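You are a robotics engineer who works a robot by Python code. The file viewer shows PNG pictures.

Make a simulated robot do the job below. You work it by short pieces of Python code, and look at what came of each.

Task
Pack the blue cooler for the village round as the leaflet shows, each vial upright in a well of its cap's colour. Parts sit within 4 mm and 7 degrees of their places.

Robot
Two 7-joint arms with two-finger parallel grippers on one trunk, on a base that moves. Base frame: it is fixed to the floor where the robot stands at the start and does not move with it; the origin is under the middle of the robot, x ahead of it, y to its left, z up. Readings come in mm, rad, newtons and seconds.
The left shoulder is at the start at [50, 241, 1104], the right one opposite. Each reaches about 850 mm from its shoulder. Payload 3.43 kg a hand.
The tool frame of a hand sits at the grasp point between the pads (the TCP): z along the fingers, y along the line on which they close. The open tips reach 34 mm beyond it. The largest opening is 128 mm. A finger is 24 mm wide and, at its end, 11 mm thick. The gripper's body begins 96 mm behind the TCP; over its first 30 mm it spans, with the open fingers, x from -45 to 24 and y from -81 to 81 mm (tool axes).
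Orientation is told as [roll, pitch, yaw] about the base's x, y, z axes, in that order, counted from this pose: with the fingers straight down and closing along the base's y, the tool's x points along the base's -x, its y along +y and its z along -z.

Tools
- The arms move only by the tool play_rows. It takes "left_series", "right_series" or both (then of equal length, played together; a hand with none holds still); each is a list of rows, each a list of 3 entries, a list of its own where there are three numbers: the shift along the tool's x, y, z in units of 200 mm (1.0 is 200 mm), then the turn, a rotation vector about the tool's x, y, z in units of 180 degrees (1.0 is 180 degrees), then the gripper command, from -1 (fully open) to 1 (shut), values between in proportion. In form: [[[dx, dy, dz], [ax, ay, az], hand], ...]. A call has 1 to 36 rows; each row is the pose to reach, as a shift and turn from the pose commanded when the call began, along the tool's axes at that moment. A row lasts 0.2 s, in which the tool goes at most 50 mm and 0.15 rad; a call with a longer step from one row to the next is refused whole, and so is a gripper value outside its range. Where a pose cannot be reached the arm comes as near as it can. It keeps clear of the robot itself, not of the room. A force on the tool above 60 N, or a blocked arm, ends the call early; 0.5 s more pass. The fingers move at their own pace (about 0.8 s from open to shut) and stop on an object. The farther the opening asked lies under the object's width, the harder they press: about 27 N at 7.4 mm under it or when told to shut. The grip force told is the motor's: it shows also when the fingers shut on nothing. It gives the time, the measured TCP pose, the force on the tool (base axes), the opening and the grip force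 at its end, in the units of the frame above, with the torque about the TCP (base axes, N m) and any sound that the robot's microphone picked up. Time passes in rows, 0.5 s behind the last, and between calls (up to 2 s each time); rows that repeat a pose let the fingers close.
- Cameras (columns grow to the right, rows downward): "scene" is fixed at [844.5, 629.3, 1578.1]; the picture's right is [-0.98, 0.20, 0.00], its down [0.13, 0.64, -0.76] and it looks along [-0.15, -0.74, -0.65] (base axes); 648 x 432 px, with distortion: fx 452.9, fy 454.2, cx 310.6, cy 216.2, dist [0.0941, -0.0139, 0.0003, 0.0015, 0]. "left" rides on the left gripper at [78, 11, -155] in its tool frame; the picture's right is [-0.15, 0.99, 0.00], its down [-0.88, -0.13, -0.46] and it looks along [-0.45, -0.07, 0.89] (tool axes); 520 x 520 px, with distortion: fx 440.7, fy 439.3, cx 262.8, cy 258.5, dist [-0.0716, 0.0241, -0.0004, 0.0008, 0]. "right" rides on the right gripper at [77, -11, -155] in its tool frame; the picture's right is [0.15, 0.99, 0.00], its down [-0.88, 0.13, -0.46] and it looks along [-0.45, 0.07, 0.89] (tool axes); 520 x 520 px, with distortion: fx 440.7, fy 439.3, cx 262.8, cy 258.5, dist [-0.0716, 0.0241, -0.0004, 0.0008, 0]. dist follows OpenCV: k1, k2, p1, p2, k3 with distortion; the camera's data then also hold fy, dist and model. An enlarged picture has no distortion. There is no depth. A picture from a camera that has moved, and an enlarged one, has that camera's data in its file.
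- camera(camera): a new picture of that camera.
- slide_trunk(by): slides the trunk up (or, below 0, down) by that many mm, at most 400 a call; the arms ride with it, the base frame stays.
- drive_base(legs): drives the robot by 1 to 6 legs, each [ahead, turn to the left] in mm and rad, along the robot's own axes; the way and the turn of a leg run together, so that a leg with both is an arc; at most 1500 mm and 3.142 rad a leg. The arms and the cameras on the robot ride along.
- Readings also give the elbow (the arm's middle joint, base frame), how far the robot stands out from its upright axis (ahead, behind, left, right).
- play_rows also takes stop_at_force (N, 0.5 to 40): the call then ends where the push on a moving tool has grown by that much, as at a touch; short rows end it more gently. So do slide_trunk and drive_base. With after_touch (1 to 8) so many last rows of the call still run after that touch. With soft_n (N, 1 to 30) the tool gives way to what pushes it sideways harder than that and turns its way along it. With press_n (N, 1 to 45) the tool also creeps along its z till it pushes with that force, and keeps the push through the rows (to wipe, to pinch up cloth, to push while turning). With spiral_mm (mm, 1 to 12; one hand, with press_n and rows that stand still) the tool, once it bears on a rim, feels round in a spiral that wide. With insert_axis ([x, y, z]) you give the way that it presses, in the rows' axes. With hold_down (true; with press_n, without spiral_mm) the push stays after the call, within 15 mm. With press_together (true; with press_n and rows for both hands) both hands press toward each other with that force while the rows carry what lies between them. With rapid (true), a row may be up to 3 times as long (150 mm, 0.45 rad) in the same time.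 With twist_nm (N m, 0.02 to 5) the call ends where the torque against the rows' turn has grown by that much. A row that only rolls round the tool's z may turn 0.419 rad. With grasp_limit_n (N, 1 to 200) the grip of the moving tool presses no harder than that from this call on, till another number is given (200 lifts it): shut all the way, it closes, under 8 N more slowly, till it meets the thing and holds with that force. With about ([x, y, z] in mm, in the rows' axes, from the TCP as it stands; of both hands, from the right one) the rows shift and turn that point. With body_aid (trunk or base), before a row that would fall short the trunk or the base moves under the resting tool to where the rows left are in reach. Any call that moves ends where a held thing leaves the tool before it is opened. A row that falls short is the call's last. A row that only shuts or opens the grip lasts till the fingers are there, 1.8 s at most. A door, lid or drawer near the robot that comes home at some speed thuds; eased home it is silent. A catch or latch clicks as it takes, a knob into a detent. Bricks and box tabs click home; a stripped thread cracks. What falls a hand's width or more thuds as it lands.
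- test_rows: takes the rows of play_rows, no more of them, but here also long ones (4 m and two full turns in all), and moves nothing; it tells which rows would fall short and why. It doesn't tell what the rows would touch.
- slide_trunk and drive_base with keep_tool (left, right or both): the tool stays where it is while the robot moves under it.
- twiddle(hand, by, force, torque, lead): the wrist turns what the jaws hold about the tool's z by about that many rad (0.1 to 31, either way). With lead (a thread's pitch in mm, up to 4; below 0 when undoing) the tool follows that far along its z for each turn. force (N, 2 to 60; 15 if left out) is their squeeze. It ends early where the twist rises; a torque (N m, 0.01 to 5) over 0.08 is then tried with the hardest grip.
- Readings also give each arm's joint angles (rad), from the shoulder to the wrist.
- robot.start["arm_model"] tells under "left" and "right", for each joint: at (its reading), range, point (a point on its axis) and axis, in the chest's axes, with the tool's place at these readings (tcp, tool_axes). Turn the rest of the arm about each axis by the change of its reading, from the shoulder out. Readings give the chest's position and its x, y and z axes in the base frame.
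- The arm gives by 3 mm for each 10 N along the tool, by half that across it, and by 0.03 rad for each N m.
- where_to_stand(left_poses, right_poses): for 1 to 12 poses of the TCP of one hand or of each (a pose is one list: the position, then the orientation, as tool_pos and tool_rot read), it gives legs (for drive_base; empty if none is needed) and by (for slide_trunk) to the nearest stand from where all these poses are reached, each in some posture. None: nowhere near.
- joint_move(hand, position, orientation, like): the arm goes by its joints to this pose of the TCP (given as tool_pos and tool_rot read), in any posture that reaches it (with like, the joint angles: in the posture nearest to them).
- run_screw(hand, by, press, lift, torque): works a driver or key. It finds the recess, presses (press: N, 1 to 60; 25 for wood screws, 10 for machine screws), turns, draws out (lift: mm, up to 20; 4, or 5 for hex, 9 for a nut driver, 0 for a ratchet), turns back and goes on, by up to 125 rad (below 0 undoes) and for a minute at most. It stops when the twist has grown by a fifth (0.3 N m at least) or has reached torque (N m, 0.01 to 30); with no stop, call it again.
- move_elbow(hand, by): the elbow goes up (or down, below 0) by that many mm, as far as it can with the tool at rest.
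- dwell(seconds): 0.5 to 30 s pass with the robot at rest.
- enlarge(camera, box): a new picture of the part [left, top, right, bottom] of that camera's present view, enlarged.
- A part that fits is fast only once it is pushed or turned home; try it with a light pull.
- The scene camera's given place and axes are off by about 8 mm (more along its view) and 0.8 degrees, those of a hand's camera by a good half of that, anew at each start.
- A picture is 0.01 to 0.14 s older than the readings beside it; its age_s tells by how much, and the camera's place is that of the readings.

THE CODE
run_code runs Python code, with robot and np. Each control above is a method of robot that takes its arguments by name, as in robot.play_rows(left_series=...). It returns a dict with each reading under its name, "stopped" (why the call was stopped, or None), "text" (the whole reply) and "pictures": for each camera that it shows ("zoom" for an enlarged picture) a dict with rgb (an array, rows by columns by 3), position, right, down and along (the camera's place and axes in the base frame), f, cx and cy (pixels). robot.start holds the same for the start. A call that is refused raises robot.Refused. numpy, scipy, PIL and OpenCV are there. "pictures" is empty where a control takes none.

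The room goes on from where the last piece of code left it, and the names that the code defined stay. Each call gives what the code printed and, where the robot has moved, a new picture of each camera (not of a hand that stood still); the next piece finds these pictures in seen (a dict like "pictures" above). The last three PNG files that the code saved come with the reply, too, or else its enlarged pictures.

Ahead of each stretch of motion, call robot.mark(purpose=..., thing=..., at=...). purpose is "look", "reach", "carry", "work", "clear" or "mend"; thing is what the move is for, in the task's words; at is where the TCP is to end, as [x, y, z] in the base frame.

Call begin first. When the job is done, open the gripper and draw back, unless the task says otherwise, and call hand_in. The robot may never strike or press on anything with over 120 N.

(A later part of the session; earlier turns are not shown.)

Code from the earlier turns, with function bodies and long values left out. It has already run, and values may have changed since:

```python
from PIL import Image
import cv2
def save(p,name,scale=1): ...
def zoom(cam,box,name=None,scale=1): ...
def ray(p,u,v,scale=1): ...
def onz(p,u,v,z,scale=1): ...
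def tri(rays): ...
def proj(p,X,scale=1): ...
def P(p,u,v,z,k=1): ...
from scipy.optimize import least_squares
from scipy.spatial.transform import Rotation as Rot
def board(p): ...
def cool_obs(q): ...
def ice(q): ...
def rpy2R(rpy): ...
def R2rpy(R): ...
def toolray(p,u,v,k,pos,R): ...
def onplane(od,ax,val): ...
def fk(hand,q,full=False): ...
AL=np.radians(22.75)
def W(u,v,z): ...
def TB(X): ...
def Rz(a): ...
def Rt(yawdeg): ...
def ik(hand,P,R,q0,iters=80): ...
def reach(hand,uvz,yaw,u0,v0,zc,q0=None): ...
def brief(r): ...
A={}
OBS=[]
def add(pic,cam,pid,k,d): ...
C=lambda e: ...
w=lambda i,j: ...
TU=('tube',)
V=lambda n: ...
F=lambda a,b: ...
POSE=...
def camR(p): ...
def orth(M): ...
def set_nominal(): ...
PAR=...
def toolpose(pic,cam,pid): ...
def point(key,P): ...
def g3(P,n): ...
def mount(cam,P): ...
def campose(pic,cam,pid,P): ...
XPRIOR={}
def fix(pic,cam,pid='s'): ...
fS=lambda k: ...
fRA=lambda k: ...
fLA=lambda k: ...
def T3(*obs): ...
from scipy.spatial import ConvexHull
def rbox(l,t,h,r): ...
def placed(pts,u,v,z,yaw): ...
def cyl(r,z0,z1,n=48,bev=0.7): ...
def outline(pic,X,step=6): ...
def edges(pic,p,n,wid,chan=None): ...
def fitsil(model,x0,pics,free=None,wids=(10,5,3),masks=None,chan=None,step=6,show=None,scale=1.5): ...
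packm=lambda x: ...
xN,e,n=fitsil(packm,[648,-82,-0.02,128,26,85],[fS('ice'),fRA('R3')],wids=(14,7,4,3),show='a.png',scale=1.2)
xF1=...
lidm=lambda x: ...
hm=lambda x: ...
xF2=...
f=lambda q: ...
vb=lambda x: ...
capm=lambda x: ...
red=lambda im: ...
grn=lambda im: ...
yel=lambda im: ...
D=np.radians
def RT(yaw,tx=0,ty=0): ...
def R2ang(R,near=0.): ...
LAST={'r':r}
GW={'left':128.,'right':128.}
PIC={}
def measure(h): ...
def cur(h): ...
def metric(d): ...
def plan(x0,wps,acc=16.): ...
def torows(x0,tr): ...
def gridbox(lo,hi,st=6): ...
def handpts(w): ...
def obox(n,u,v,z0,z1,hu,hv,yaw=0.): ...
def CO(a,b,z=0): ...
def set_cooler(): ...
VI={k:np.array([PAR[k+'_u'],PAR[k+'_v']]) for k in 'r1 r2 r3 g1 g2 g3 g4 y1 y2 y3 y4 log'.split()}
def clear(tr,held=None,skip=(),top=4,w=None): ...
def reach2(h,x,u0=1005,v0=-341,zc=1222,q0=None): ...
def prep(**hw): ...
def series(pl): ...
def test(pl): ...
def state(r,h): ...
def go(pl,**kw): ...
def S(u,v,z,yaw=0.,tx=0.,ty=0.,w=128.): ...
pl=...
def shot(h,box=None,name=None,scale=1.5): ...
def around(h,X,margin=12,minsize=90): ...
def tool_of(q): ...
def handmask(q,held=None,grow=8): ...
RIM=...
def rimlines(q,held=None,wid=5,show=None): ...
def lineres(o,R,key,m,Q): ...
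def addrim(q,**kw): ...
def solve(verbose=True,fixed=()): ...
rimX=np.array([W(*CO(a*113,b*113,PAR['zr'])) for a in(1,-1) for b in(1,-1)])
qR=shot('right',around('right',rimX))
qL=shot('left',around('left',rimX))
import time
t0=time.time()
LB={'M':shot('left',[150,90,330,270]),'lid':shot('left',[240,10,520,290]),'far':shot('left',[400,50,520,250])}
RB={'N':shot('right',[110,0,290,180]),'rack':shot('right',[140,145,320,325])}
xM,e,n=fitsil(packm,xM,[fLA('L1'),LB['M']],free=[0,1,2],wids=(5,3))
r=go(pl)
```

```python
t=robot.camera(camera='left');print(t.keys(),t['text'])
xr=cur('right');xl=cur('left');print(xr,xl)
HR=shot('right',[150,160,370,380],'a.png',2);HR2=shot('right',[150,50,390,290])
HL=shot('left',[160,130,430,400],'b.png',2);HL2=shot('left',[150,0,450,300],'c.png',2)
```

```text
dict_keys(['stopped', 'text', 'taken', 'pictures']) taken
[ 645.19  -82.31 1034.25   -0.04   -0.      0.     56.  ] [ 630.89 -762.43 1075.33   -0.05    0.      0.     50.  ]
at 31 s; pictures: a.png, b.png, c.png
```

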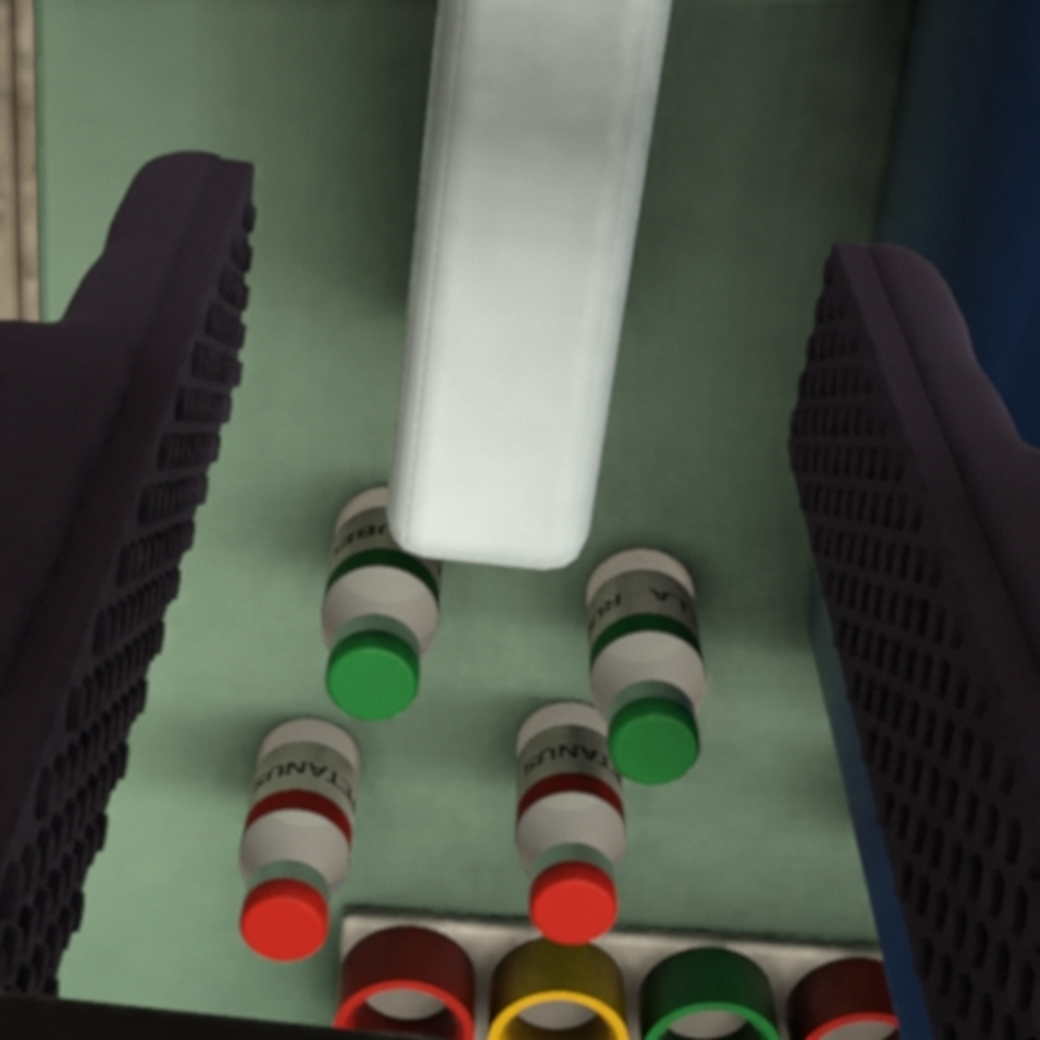

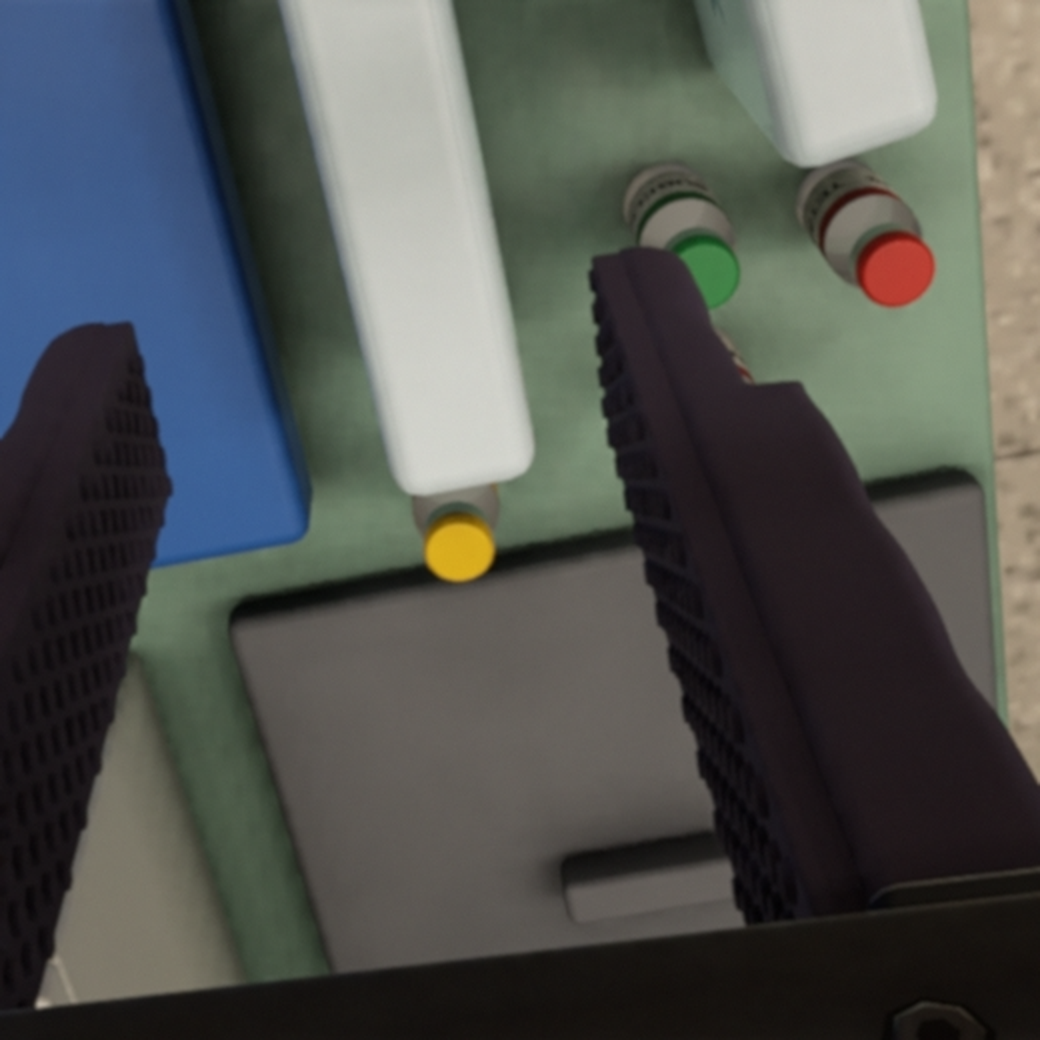

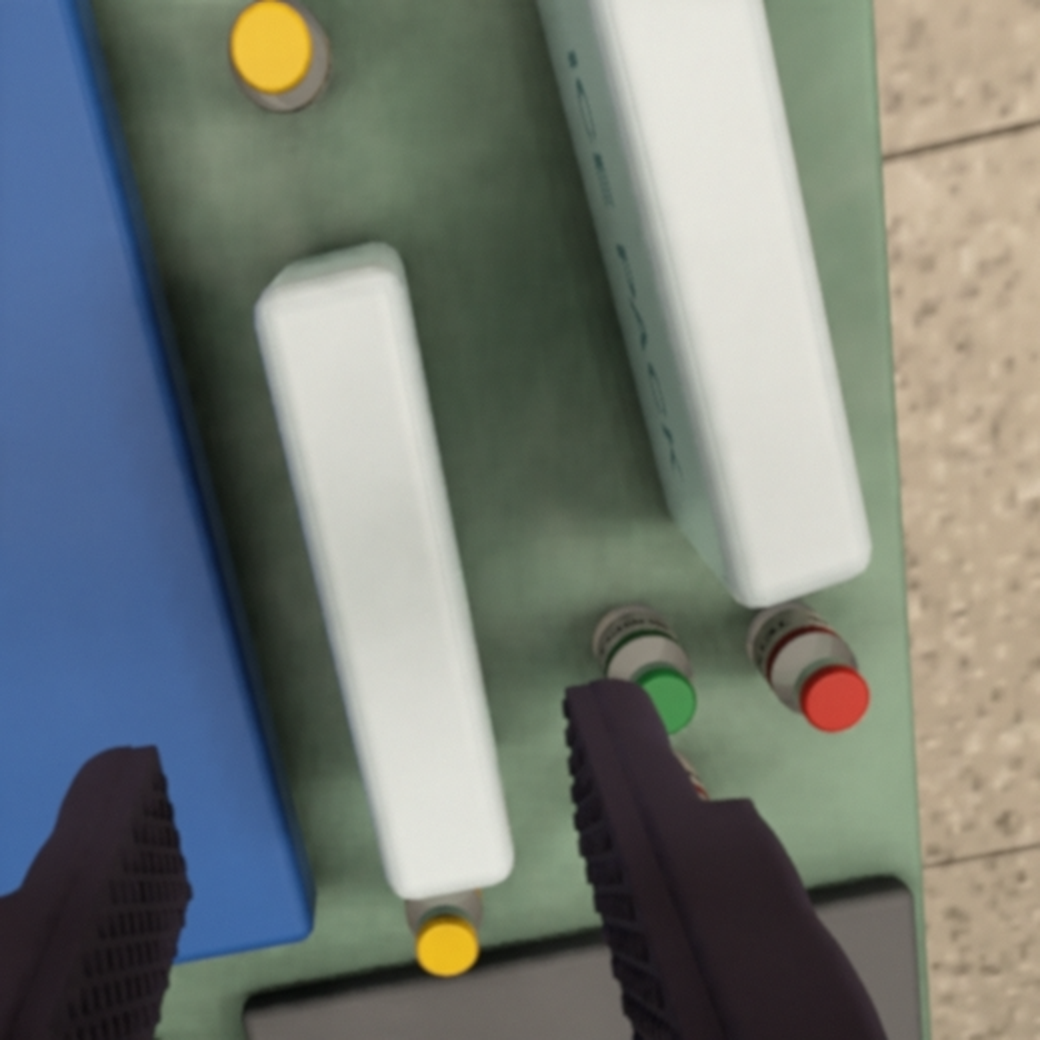

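```python
def addq(q,k,d): add(q['raw'],q['cam'],q['pid'],k,d)
addq(HR,2,{V('g1'):(372,682),V('g2'):(654,748),V('r1'):(284,925),V('r2'):(573,909),('f',1,-1,56.2):(253,164),('f',1,1,56.2):(836,243)})
addq(HL,2,{V('y3'):(460,550),V('r3'):(898,272),('f',1,-1,50.):(131,322),('f',1,1,50.):(593,257)})
addq(HL2,2,{V('y2'):(270,46)})
addq(LB['far'],1,{V('y2'):(450,97)})
addq(RB['rack'],1,{V('g1'):(145.5,77),V('g2'):(259.5,114.5),V('r1'):(108,193),V('r2'):(228,190.5),w(3,3):(161.5,278),w(3,1):(228,286),w(3,-1):(295,294),w(3,-3):(360,302.5),w(-3,3):(148,444.5),w(-3,-3):(333.5,467.5),w(-1,3):(152.5,392.5),w(1,-3):(351,360.5),TU:(244,424)})
addrim(HR2)
solve();set_cooler()
def refix(q):
    o,R=campose(q['raw'],q['cam'],q['pid'],PAR);q.update(position=o,right=R[:,0],down=R[:,1],along=R[:,2]);return q
for q in (HR,HR2,HL,HL2,*LB.values(),*RB.values()): refix(q)
def nohand(q,held=None):
    m=handmask(q,held,6)
    def f(p,n):
        pi=np.clip(np.round(p).astype(int),0,519);return ~m[pi[:,1],pi[:,0]]
    return f
np.set_printoptions(precision=3)
xN2,e,n=fitsil(packm,xN,[fS('ice'),HR2,RB['N']],wids=(6,3),show='a.png',scale=1);print(xN2,e,n)
xN2,e,n=fitsil(packm,xN2,[HR2],free=[0,1,2],wids=(4,3));print(xN2,e,n)
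xF2,e,n=fitsil(packm,[*xF2[:3],*xN2[3:]],[HL2,LB['far']],wids=(8,4,3),show='b.png',scale=1.3);print(xF2,e,n)
xF1,e,n=fitsil(packm,[*xF1[:3],*xN2[3:]],[HL2,fS('far')],free=[0,1,2],wids=(8,4,3));print(xF1,e,n)
```

```text
rms 1.06 [('Ln4', ('f', 1, 1, 50.0), 6.5), ('Ln4', ('f', 1, -1, 50.0), 6.5), ('RA', ('c', '-p,p,zp'), 4.2), ('RA', ('c', 'p,-p,zp'), 3.3), ('Ln4', ('v', 'y2'), 2.8)]
cu=645.3(0.4) cv=-270.7(0.3) cyaw=0.0165(0.0012) Wo=113.2(0.1) Wi=98.3(0.1) p=67.4(0.1) zr=1008.4(1.3) zp=968.3(1.4) zf=883.2(1.4) zb=911.7(1.4) ri=63.5(0.3) rt=1.9(0.6) L=29.5(0.1) ru=389.6(0.4) rv=-126.7(0.4) ryaw=0.0157(0.0018) rs=15.5(0.0) zw=879.1(1.3) zt=923.4(1.3) zv=908.9(1.3) fx=11.5(0.1) fy=65.1(0.3) fz=34.7(1.0) scene_t0=-2.2(1.2) scene_r0=1.0(1.2) scene_t1=3.2(1.1) scene_r1=-8.0(1.2) scene_t2=6.3(1.9) scene_r2=-14.2(1.0) left_t0=1.8(0.6) left_r0=8.2(1.6) left_t1=3.1(0.4) left_r1=3.4(1.3) left_t2=-2.3(1.3) left_r2=-0.2(1.3) right_t0=3.2(0.6) right_r0=-2.0(1.4) right_t1=-1.1(0.3) right_r1=0.8(1.3) right_t2=-1.8(1.4) right_r2=4.8(1.3) r1_u=485.7(0.5) r1_v=-56.1(0.4) r2_u=494.8(0.4) r2_v=-106.3(0.4) g1_u=538.3(0.5) g1_v=-67.9(0.4) g2_u=530.1(0.4) g2_v=-115.7(0.4) g3_u=490.0(0.6) g3_v=-172.9(0.5) y2_u=733.3(0.7) y2_v=-762.4(0.6) y1_u=773.4(1.1) y1_v=-811.5(1.6) r3_u=580.5(0.8) r3_v=-860.0(0.8) y3_u=534.3(0.8) y3_v=-761.0(0.7) g4_u=588.8(1.0) g4_v=-818.4(0.9) y4_u=560.1(0.8) y4_v=-431.8(0.7) log_u=760.2(0.6) log_v=-43.4(0.6) log_z=897.0(1.5) eb=-0.1(0.1)
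[645.121 -83.214  -0.047 128.198  24.111  84.75 ] 0.8356656208552664 350
[645.081 -83.346  -0.055 128.198  24.111  84.75 ] 1.2207936801212274 103
[ 628.637 -765.103   -0.032  129.178   26.477   82.586] 0.9744561393613793 152
[ 683.067 -838.619    0.186  128.198   24.111   84.75 ] 0.8855653016333918 145
at 31 s; pictures: a.png, b.png
```

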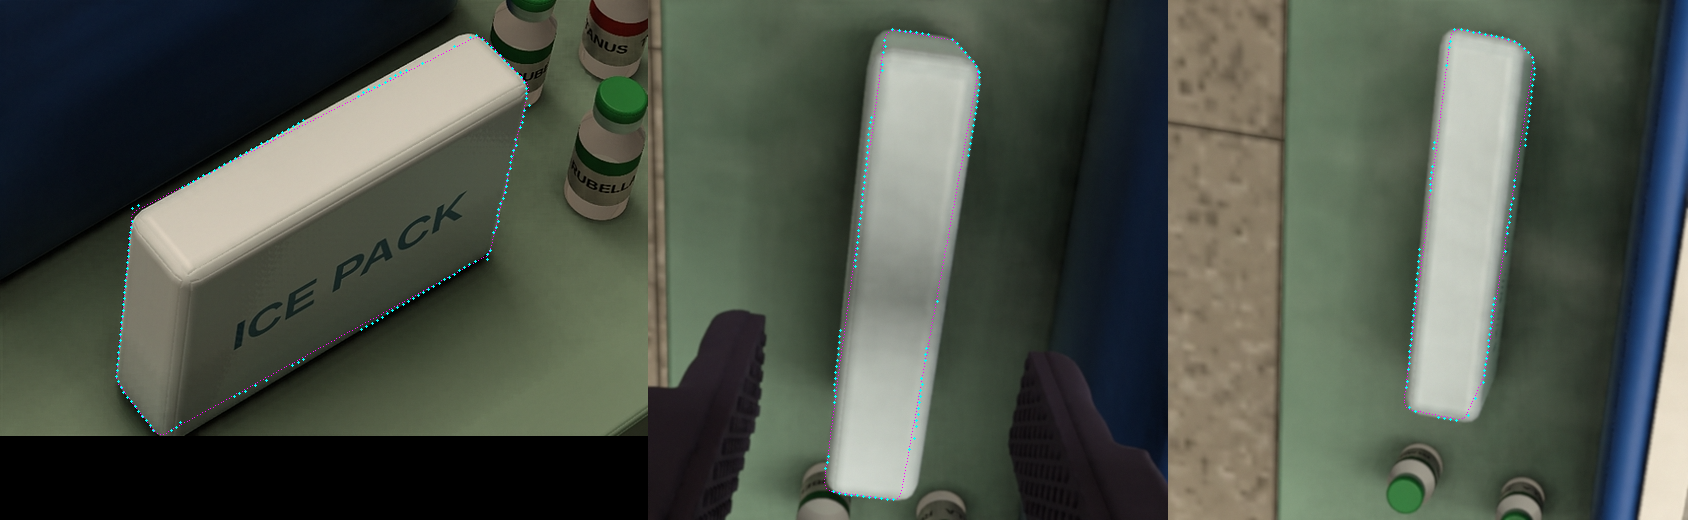

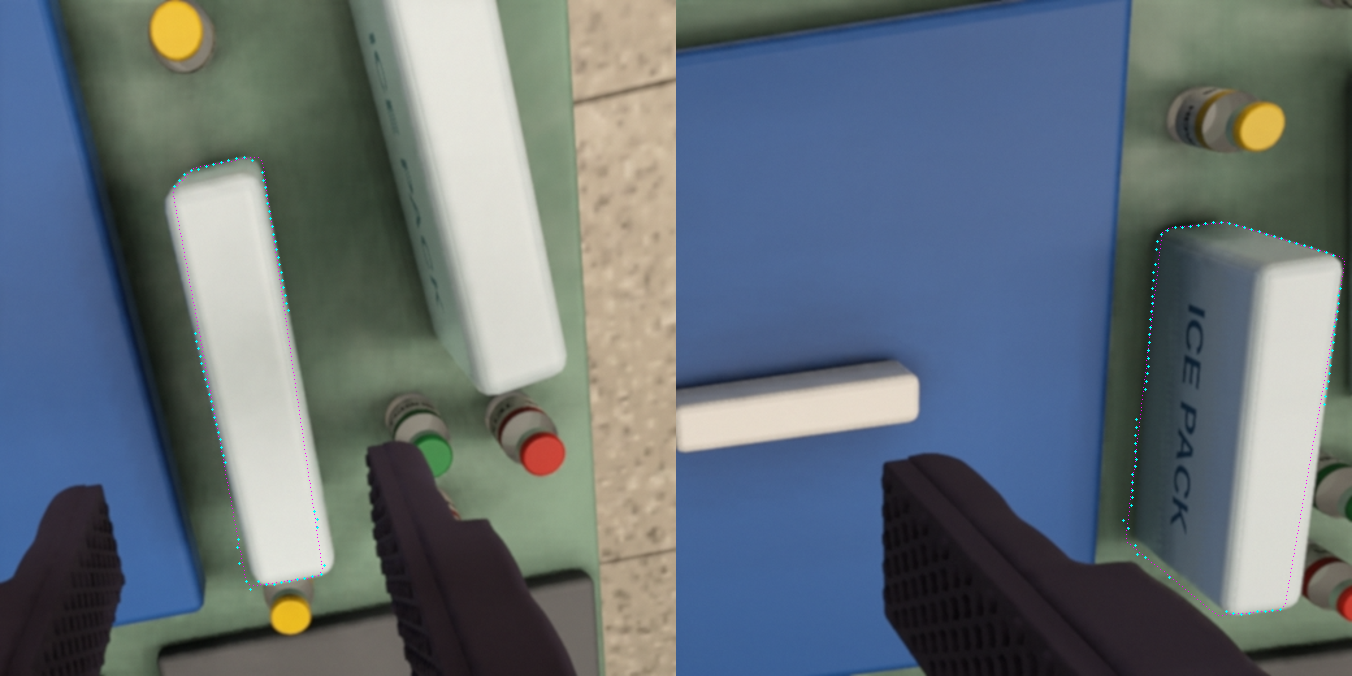

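```python
for i,o in enumerate(OBS):
    if o[6][0]=='f' and len(o[6])==4 and o[6][3]==50.: OBS[i]=(*o[:6],(*o[6][:3],55.1))
GW['left']=55.
solve(False);set_cooler()
for q in (HR,HR2,HL,HL2,*LB.values(),*RB.values()): refix(q)
print({k:round(PAR[k],2) for k in('fx','fy','fz','zr','zv','cu','cv')},g3(PAR,'left_t'),g3(PAR,'right_t'))
blu=lambda im:np.minimum(im[...,2],im[...,0]*1.3)
def packfit(x0,pics,free=(0,1,2),show=None,wids=(16,10,5,3),masks=None,model=None):
    return fitsil(model or packm,x0,pics,free=list(free),wids=wids,chan=lambda im:np.sqrt(blu(im))*16,show=show,scale=1.3,masks=masks or [nohand(q) if 'cam' in q else None for q in pics])
x,e,n=packfit([645,-83,-0.02,128,26,85],[HR2,RB['N']],free=range(5),show='a.png');print(x,e,n);xN2=x
x,e,n=packfit([630,-763,-0.06,128,26,85],[HL2,LB['far']],free=range(6),show='b.png');print(x,e,n);xF2=x
x,e,n=packfit([683,-837,0.15,128,26,85],[HL2,fS('far')],show='c.png',wids=(10,5,3),masks=[None,lambda p,n:~((p[:,0]>275)&(p[:,1]>160))]);print(x,e,n);xF1=x
```

```text
rms 0.83 [('RA', ('c', '-p,p,zp'), 4.1), ('RA', ('c', 'p,-p,zp'), 3.2), ('RA', ('c', 'p,-p,zf'), 2.7), ('RA', ('c', 'Wi,Wi,zr'), 2.6), ('RA', ('c', '-p,-Wi,zf'), 2.5)]
{'fx': np.float64(11.54), 'fy': np.float64(65.03), 'fz': np.float64(34.54), 'zr': np.float64(1009.05), 'zv': np.float64(909.42), 'cu': np.float64(645.34), 'cv': np.float64(-270.54)} [ 2.121  3.16  -2.93 ] [ 3.601 -1.04  -2.433]
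[645.175 -83.626  -0.014 128.835  27.66   85.   ] 0.5154819159448891 180
[ 628.609 -766.029   -0.013  128.121   25.542   85.189] 0.5519261505789785 125
[ 680.251 -839.306    0.174  128.      26.      85.   ] 1.2460340605783813 138
at 31 s; pictures: a.png, b.png, c.png
```

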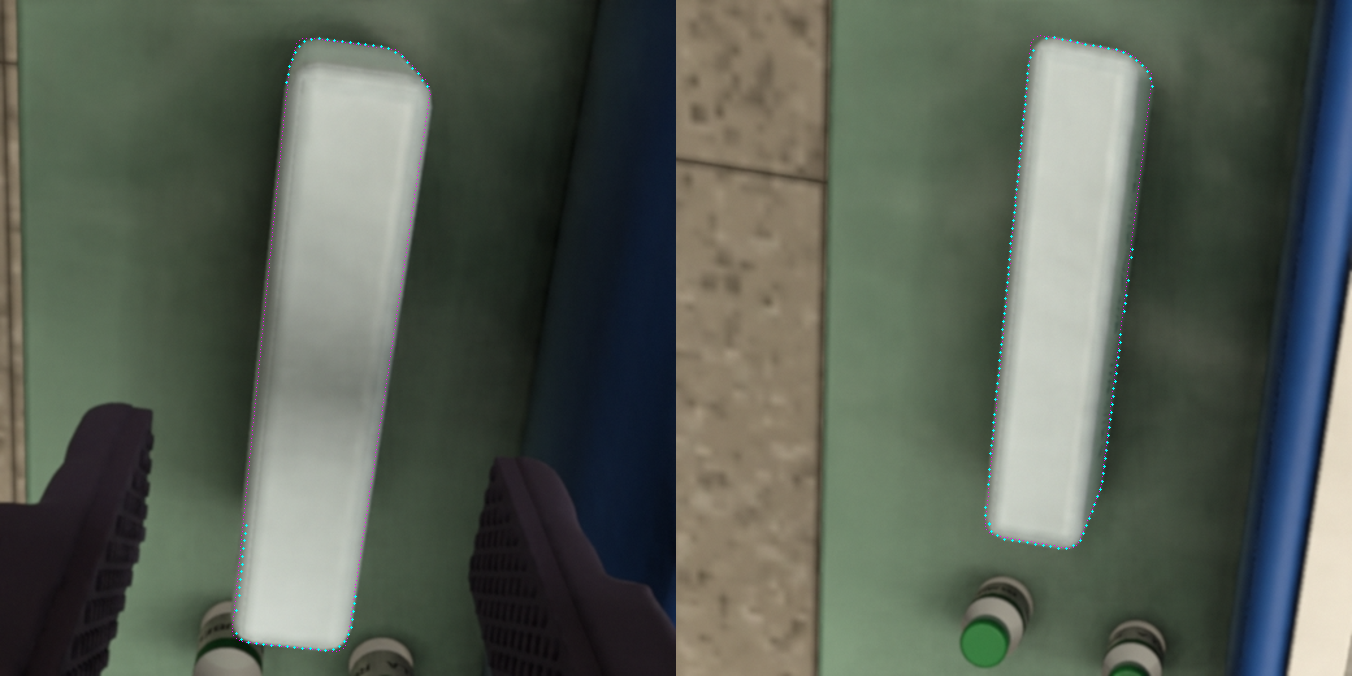

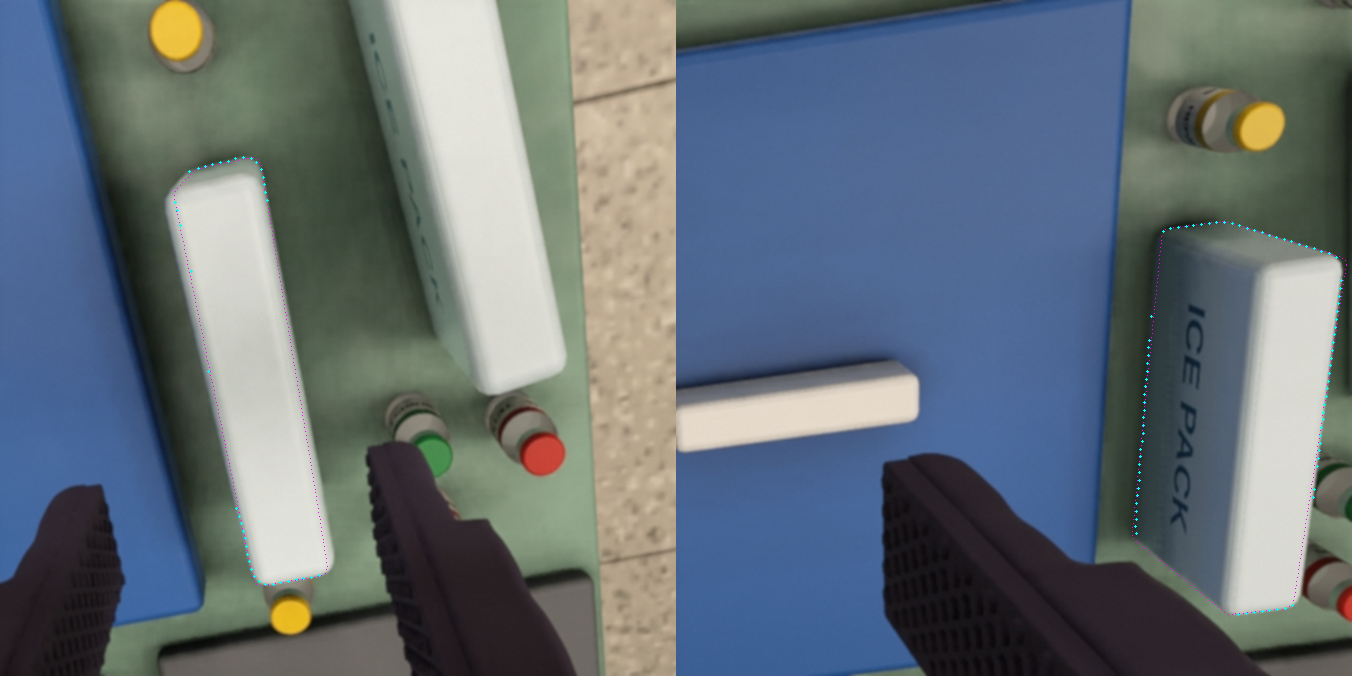

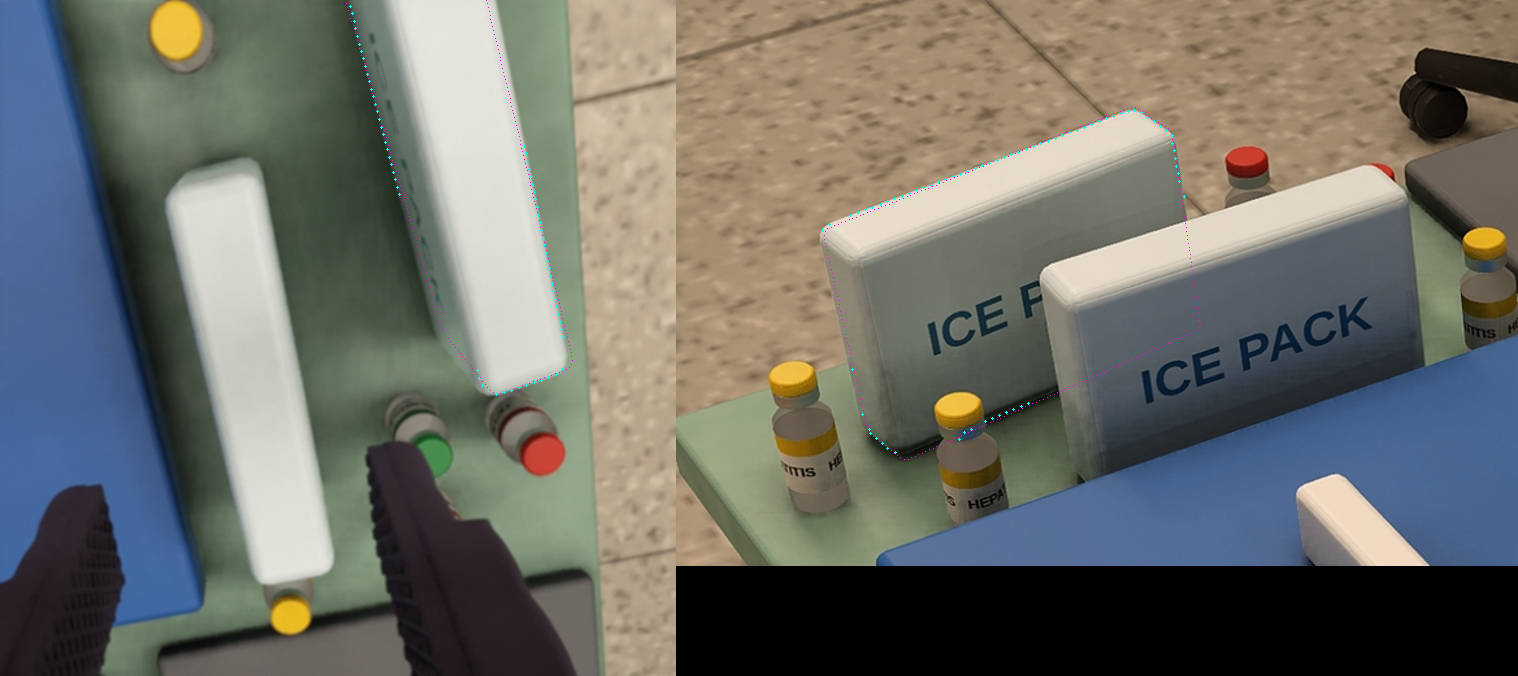

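```python
ZT=858.8
packm=lambda x:placed(rbox(x[3],x[4],x[5],x[6] if len(x)>6 else 4.),x[0],x[1],ZT+x[5]/2,x[2])
x,e,n=packfit([645.2,-83.6,-0.014,128.5,28,85,4],[HR2,RB['N'],fS('ice')],free=range(7),show='a.png',wids=(5,3));print(x,e,n);xN2=x
x,e,n=packfit([629,-764.5,-0.02,128.5,28,85],[HL2,LB['far']],show='b.png',wids=(6,4,3));print(x,e,n);xF2=x
x,e,n=packfit([681,-839,0.165,128.5,28,85],[HL2],wids=(8,5,3));print(x,e,n);xF1=x
x,e,n=packfit([674.8,-430.7,0.05,128.5,28,85],[fLA('L1'),LB['M']],wids=(5,3));print(x,e,n);xM=x
# rib and post overlay in the sharp scene view
q=fS('in1');im=np.array(Image.fromarray(q['rgb'].astype(np.uint8)).resize((648*3,436*3),Image.BICUBIC))
for e_ in ['L,-ri,zb','L,-ri-rt,zb','-L,-ri,zb','-L,-ri-rt,zb','L,-ri,zf','-L,-ri,zf','-ri,-L,zb','-ri-rt,-L,zb','-ri,-L,zf','-p,-Wi,zf','0,-Wi,zf','-Wi,-p,zf','-Wi,0,zf','-p,-p,zf','-p,-p,zp','-p,-Wi,zp','-Wi,-p,zp']:
    uv=proj(q,point(C(e_),PAR),3)[0];cv2.circle(im,tuple(int(round(a)) for a in uv),2,(255,0,0),-1)
Image.fromarray(im[100:1300,300:1600]).save('c.png')
```

```text
[644.588 -83.63   -0.02  130.363  29.229  83.59    6.021] 0.40040049810295386 530
[ 628.649 -765.377   -0.013  128.5     28.      85.   ] 0.9887233662075232 173
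[ 680.155 -838.711    0.155  128.5     28.      85.   ] 1.0646039764972102 102
[ 674.368 -430.679    0.047  128.5     28.      85.   ] 0.6139274159946524 251
at 31 s; pictures: b.png, c.png
```

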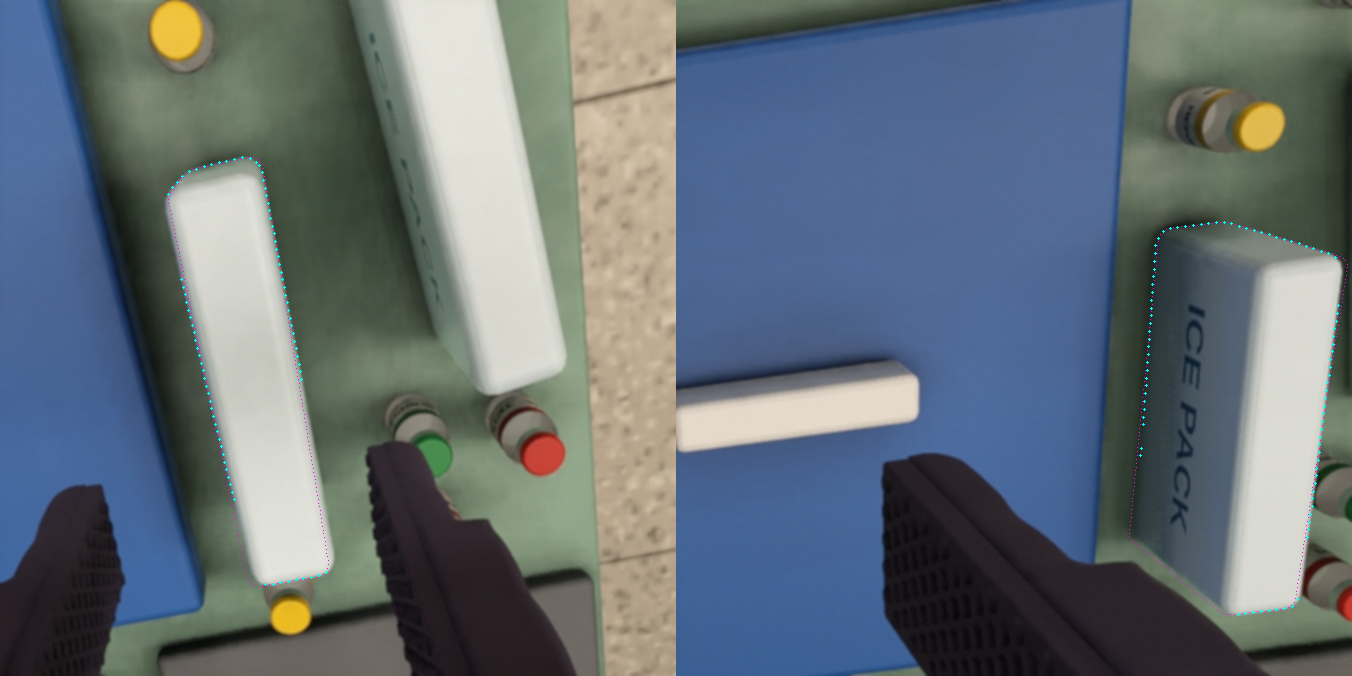

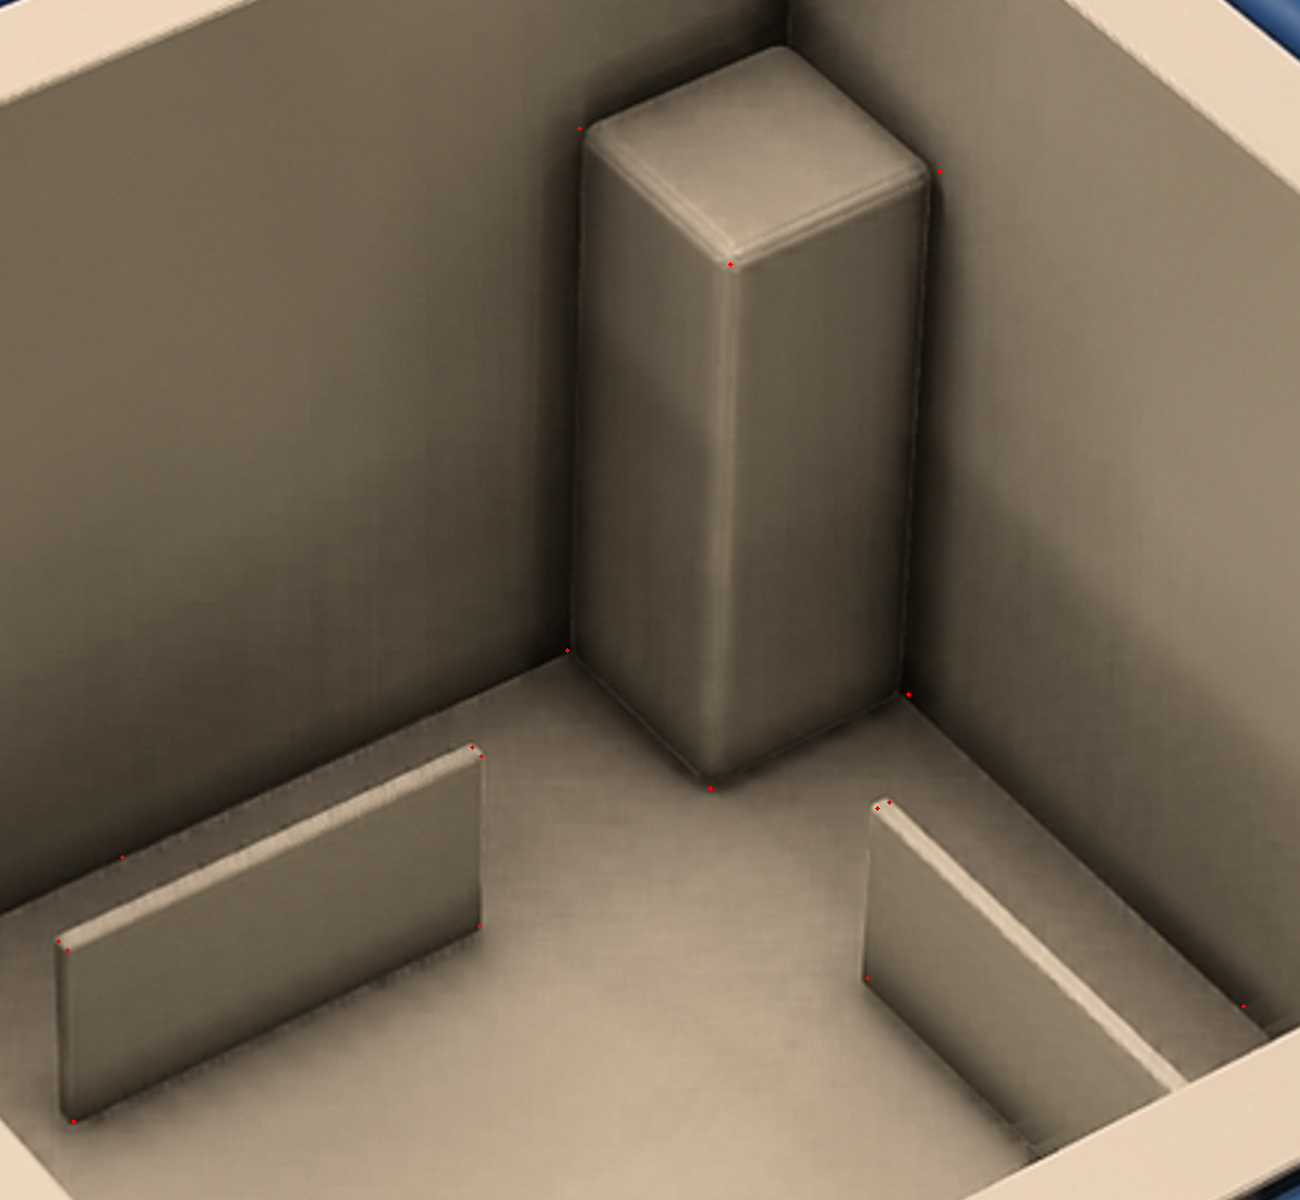

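```python
def edgeyaw(q,a,b,z,k):
    A_,B_=TB(onz(q,*a,z,k)),TB(onz(q,*b,z,k));d=A_-B_;return np.arctan2(d[1],d[0]),A_[:2],B_[:2]
print(edgeyaw(HL2,(260,330),(383,860),ZT+81,2),edgeyaw(HL2,(406,285),(512,845),ZT+81,2))
print(edgeyaw(HL2,(765,0),(869,535),ZT+81,2))
PS=[129.5,28,85,4.5]
x,e,n=packfit([629,-764.5,0.02,*PS],[HL2,LB['far']],show='b.png',wids=(5,4,3));print(x,e,n);xF2=x
x,e,n=packfit([681,-838.5,0.135,*PS],[HL2],wids=(5,4,3),show='c.png');print(x,e,n);xF1=x
x,e,n=packfit([645,-83.6,-0.016,*PS],[HR2],wids=(5,4,3));print(x,e,n);xN=x
```

```text
(np.float64(0.00897476054586023), array([ 686.108, -751.601]), array([ 574.815, -752.6  ])) (np.float64(0.010155867284320214), array([ 688.434, -779.737]), array([ 572.872, -780.911]))
(np.float64(0.13203844687862146), array([ 720.649, -848.227]), array([ 625.662, -860.842]))
[ 628.515 -765.801    0.022  129.5     28.      85.       4.5  ] 0.568803941791657 245
[ 680.599 -839.06     0.143  129.5     28.      85.       4.5  ] 0.16791331348014182 113
[645.138 -83.371  -0.038 129.5    28.     85.      4.5  ] 1.0010630887784373 121
at 31 s; pictures: b.png, c.png
```

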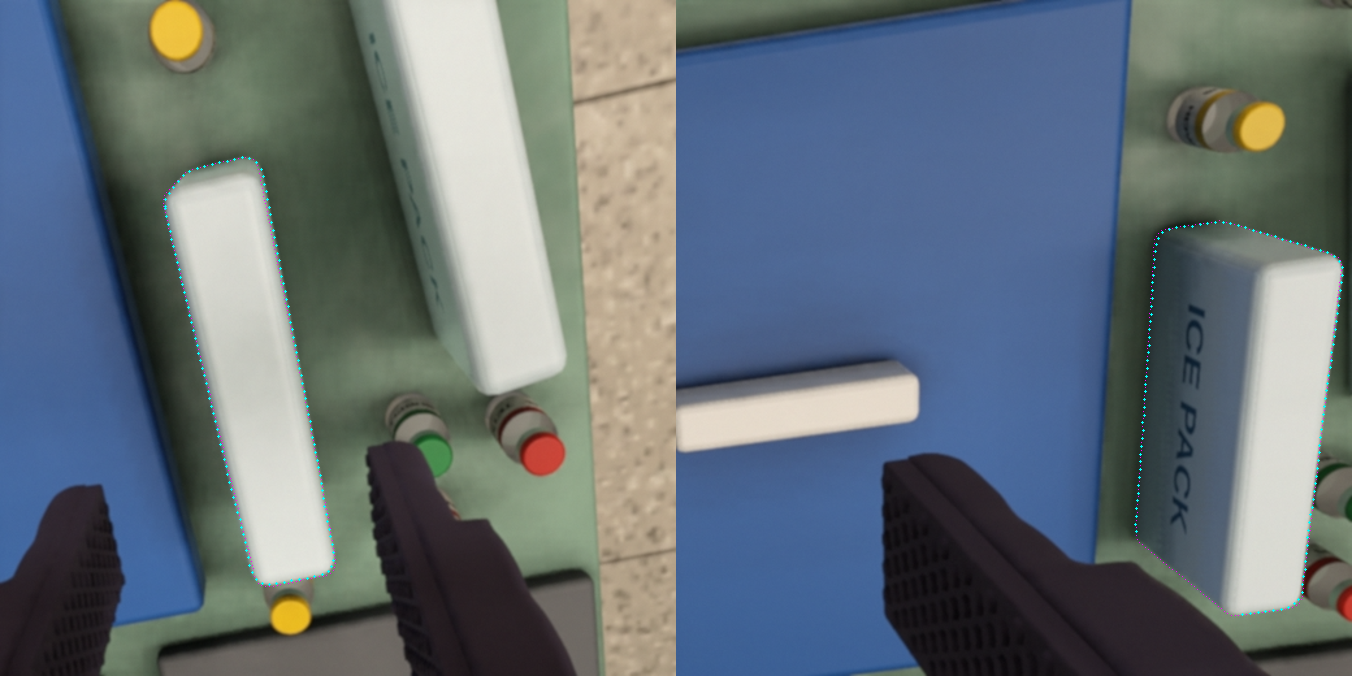

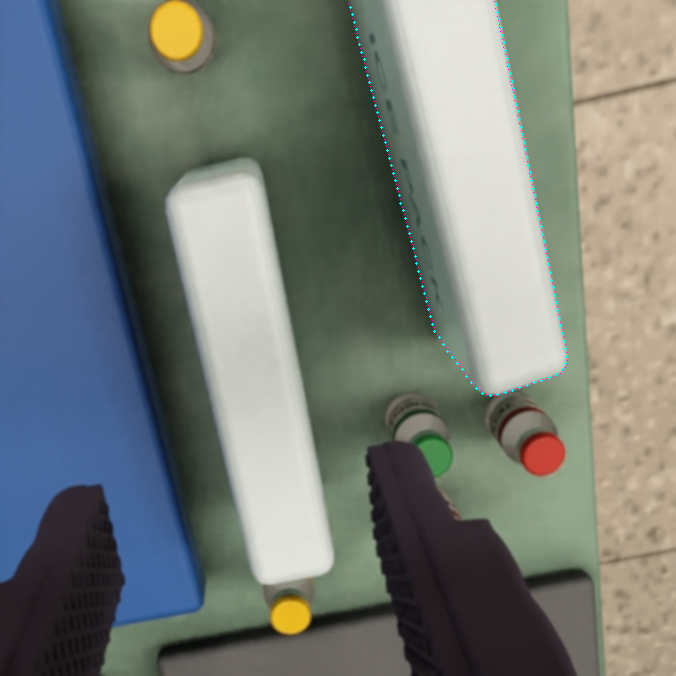

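```python
def fproj(pic,X):
    if 'dist' in pic: return proj(pic,X)
    c=(X-pic['position'])@camR(pic);return c[:,:2]/c[:,2:]*pic['f']+[pic['cx'],pic['cy']]
def fitsil(model,x0,pics,free=None,wids=(10,5,3),masks=None,chan=None,step=6,show=None,scale=1.5):
    x=np.array(x0,float);free=list(range(len(x))) if free is None else list(free)
    for wid in wids:
        E=[]
        for k,pic in enumerate(pics):
            p,n=outline(pic,model(x),step);e,ok,gm=edges(pic,p,n,wid,chan)
            if masks and masks[k] is not None: ok&=masks[k](p,n)
            E.append((e[ok],n[ok]))
        def res(y):
            xx=x.copy();xx[free]=y;X=model(xx);out=[]
            for pic,(e,n) in zip(pics,E):
                if len(e): eq=ConvexHull(fproj(pic,X)).equations;out.append((e@eq[:,:2].T+eq[:,2]).max(1))
            return np.concatenate(out)
        r=least_squares(res,x[free],loss='cauchy',f_scale=max(0.7,wid/4),x_scale='jac');x[free]=r.x
    if show:
        ims=[]
        for pic,(e,n) in zip(pics,E):
            im=np.array(Image.fromarray(pic['rgb'].astype(np.uint8)).resize((int(pic['rgb'].shape[1]*scale),int(pic['rgb'].shape[0]*scale)),Image.BICUBIC))
            p,_=outline(pic,model(x),3)
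            for a in (p+.5)*scale-.5: cv2.circle(im,(int(round(a[0])),int(round(a[1]))),0,(255,0,255),-1)
            for a in (e+.5)*scale-.5: cv2.circle(im,(int(round(a[0])),int(round(a[1]))),1,(0,255,255),-1)
            ims.append(im)
        H=max(i.shape[0] for i in ims);Image.fromarray(np.hstack([np.pad(i,((0,H-i.shape[0]),(0,0),(0,0))) for i in ims])).save(show)
    return x,float(np.median(np.abs(r.fun))),len(r.fun)
x,e,n=packfit([645,-83.6,-0.016,*PS],[HR2,RB['N'],fS('ice')],free=range(7),wids=(5,4,3));print('size',x,e,n);PS=list(x[3:])
x,e,n=packfit([645,-83.6,-0.016,*PS],[HR2],wids=(5,4,3));print('N',x,e,n);xN=x
x,e,n=packfit([*xF2[:3],*PS],[HL2,LB['far']],free=range(7),wids=(5,4,3));print('size',x,e,n)
x,e,n=packfit([*xF2[:3],*PS],[HL2],wids=(5,4,3));print('F2',x,e,n);xF2=x
x,e,n=packfit([*xF1[:3],*PS],[HL2],wids=(5,4,3));print('F1',x,e,n);xF1=x
x,e,n=packfit([*xM[:3],*PS],[fLA('L1'),LB['M']],wids=(6,4,3));print('M',x,e,n);xM=x
xL,e,n=fitsil(lidm,[655.5,-600.5,0.005,247,22,890],[fS('lid'),fS('lid2'),fLA('L2'),LB['lid']],wids=(6,5,3),show='c.png',scale=0.8,masks=[None,lambda p,n:p[:,0]<270,None,nohand(LB['lid'])]);print('lid',xL,e,n)
xH,e,n=fitsil(hm,[xL[0],xL[1],xL[2],16,84,28],[fS('lid'),LB['lid']],wids=(8,5,3));print('handle',xH,e,n)
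print('pad',[TB(onz(HL,u,v,873,2)) for u,v in [(229,620),(985,483),(332,972)]],[TB(onz(HL,u,v,z,2)) for u,v,z in [(562,857,873),(564,892,895),(573,923,895)]])
```

```text
size [644.537 -83.694  -0.017 130.492  29.244  83.455   5.949] 0.3252514503013231 529
N [644.57  -83.768  -0.016 130.492  29.244  83.455   5.949] 0.24339437671557107 177
size [ 628.613 -765.804    0.014  129.814   28.98    85.42     6.371] 0.2265478688883107 244
F2 [ 628.131 -765.724    0.013  130.492   29.244   83.455    5.949] 0.011479072793761702 128
F1 [ 680.171 -839.39     0.138  130.492   29.244   83.455    5.949] 0.23213147014996593 113
M [ 673.906 -430.408    0.035  130.492   29.244   83.455    5.949] 0.21494803904946025 247
lid [ 656.081 -600.678    0.008  249.079   25.576  891.391] 0.27240412759812216 605
handle [ 655.23  -602.563    0.01    17.484   87.285   26.265] 0.17032711059253813 130
pad [array([ 505.876, -697.933,  873.   ]), array([ 507.661, -886.031,  873.   ]), array([ 387.705, -698.876,  873.   ])] [array([ 415.419, -768.817,  873.   ]), array([ 422.048, -768.351,  895.   ]), array([ 411.411, -769.11 ,  895.   ])]
at 31 s; pictures: c.png
```

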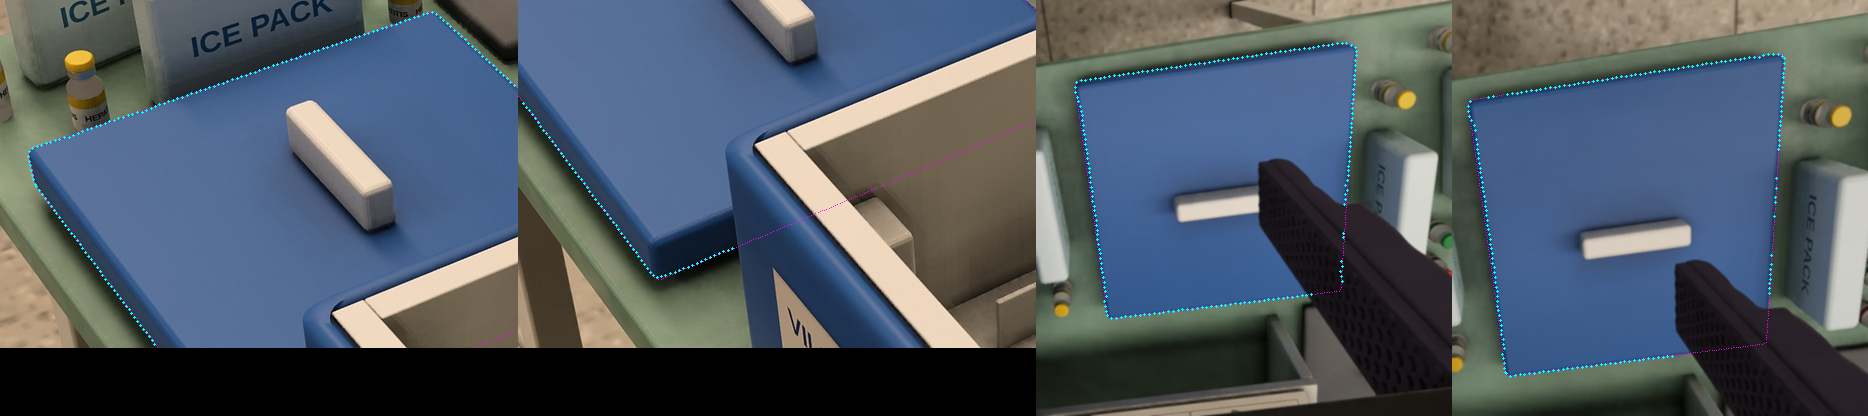

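```python
def plan(x0,wps,acc=16.):
    pts=[np.array(x0,float)]+[np.array(w[0],float) for w in wps];dense=[pts[0].copy()];vl=[wps[0][2]];ws=[pts[1][6]]
    def line(b,v,w):
        a=dense[-1];n=max(1,int(metric(b-a)/0.5))
        for t in np.linspace(0,1,n+1)[1:]: dense.append(a+(b-a)*t);vl.append(v);ws.append(w)
    for i in range(1,len(pts)):
        v=wps[i-1][2];rad=wps[i-1][1]
        if i==len(pts)-1 or rad<=0: line(pts[i],v,pts[i][6]);continue
        la,lb=metric(pts[i]-dense[-1]),metric(pts[i+1]-pts[i])
        a=pts[i]+(dense[-1]-pts[i])*min(rad/max(la,1e-6),1.0);b=pts[i]+(pts[i+1]-pts[i])*min(rad/max(lb,1e-6),0.5 if i<len(pts)-2 else 1.0)
        line(a,v,pts[i][6]);n=max(2,int((metric(a-pts[i])+metric(b-pts[i]))/0.5))
        for t in np.linspace(0,1,n+1)[1:]:
            dense.append((1-t)**2*a+2*t*(1-t)*pts[i]+t*t*b);vl.append(min(v+(wps[i][2]-v)*t,max(14,np.sqrt(acc*rad)*1.5)));ws.append(pts[i][6] if t<0.7 else pts[i+1][6])
    X=np.array(dense);ds=np.maximum(metric(np.diff(X,axis=0)),1e-6);v=np.array(vl,float);v[0]=v[-1]=1.
    for i in range(1,len(v)): v[i]=min(v[i],np.sqrt(v[i-1]**2+2*acc*ds[i-1]))
    for i in range(len(v)-2,-1,-1): v[i]=min(v[i],np.sqrt(v[i+1]**2+2*acc*ds[i]))
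    t=np.r_[0,np.cumsum(2*ds/(v[1:]+v[:-1]))];n=max(1,int(np.ceil(t[-1])));tt=np.linspace(0,t[-1],n+1)[1:]
    out=np.stack([np.interp(tt,t,X[:,k]) for k in range(7)],1)
    out[:,6]=np.array(ws)[np.clip(np.searchsorted(t,tt-t[-1]/n*0.99),0,len(ws)-1)];out[-1,6]=pts[-1][6]
    return out
def then_grip(wps,w):
    def f(x0):
        tr=plan(x0,wps);x=tr[-1].copy();x[6]=w;return np.vstack([tr,x])
    return f
ZT=858.8;PH=85.;G=18.
PK=dict(N=xN,M=xM,F1=xF1,F2=xF2)
for k,x in PK.items(): obox('pack'+k,x[0],x[1],ZT,ZT+85,65,14,x[2])
for k in VI:
    if k!='r4': VI[k]=np.array([PAR[k+'_u'],PAR[k+'_v']]);obox(k,*VI[k],ZT,909.4,10,10)
zg=ZT+PH-G+34
pl=prep(right=then_grip([(S(xN[0],xN[1],zg+35,xN[2],w=56),15,30),(S(xN[0],xN[1],zg+8,xN[2],w=56),0,25),(S(xN[0],xN[1],zg,xN[2],w=56),0,8)],0))
print(pl['right'][1][:,[0,1,2,6]],clear(pl['right'][1][:-1]))
r=go(pl)
```

```text
[[ 645.053  -82.638 1025.355   56.   ]
 [ 644.712  -83.436 1003.09    56.   ]
 [ 644.57   -83.768  980.069   56.   ]
 [ 644.57   -83.768  966.218   56.   ]
 [ 644.57   -83.768  959.8     56.   ]
 [ 644.57   -83.768  959.8      0.   ]] [('packN', (14.0, 4, 'hand')), ('wallR', (17.9, 4, 'hand')), ('floor', (64.8, 4, 'hand')), ('table', (67.8, 4, 'hand'))]
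stopped: None ['time: 33.0', "right joints allow a turn about the tool's z of: [4.887, -0.873]"]
right at [644.963 -84.596 962.3    -0.6    -0.      0.229] err [ 0.393 -0.828  2.5    0.345 -0.     0.229] F [ 0.06  -0.892 -0.5  ] M [-0.009  0.004 -0.05 ] w 28.4 27.0 q [1.782, 1.121, -1.908, 2.211, -1.581, 1.401, -2.04]
at 33 s; pictures: scene, right, left
```

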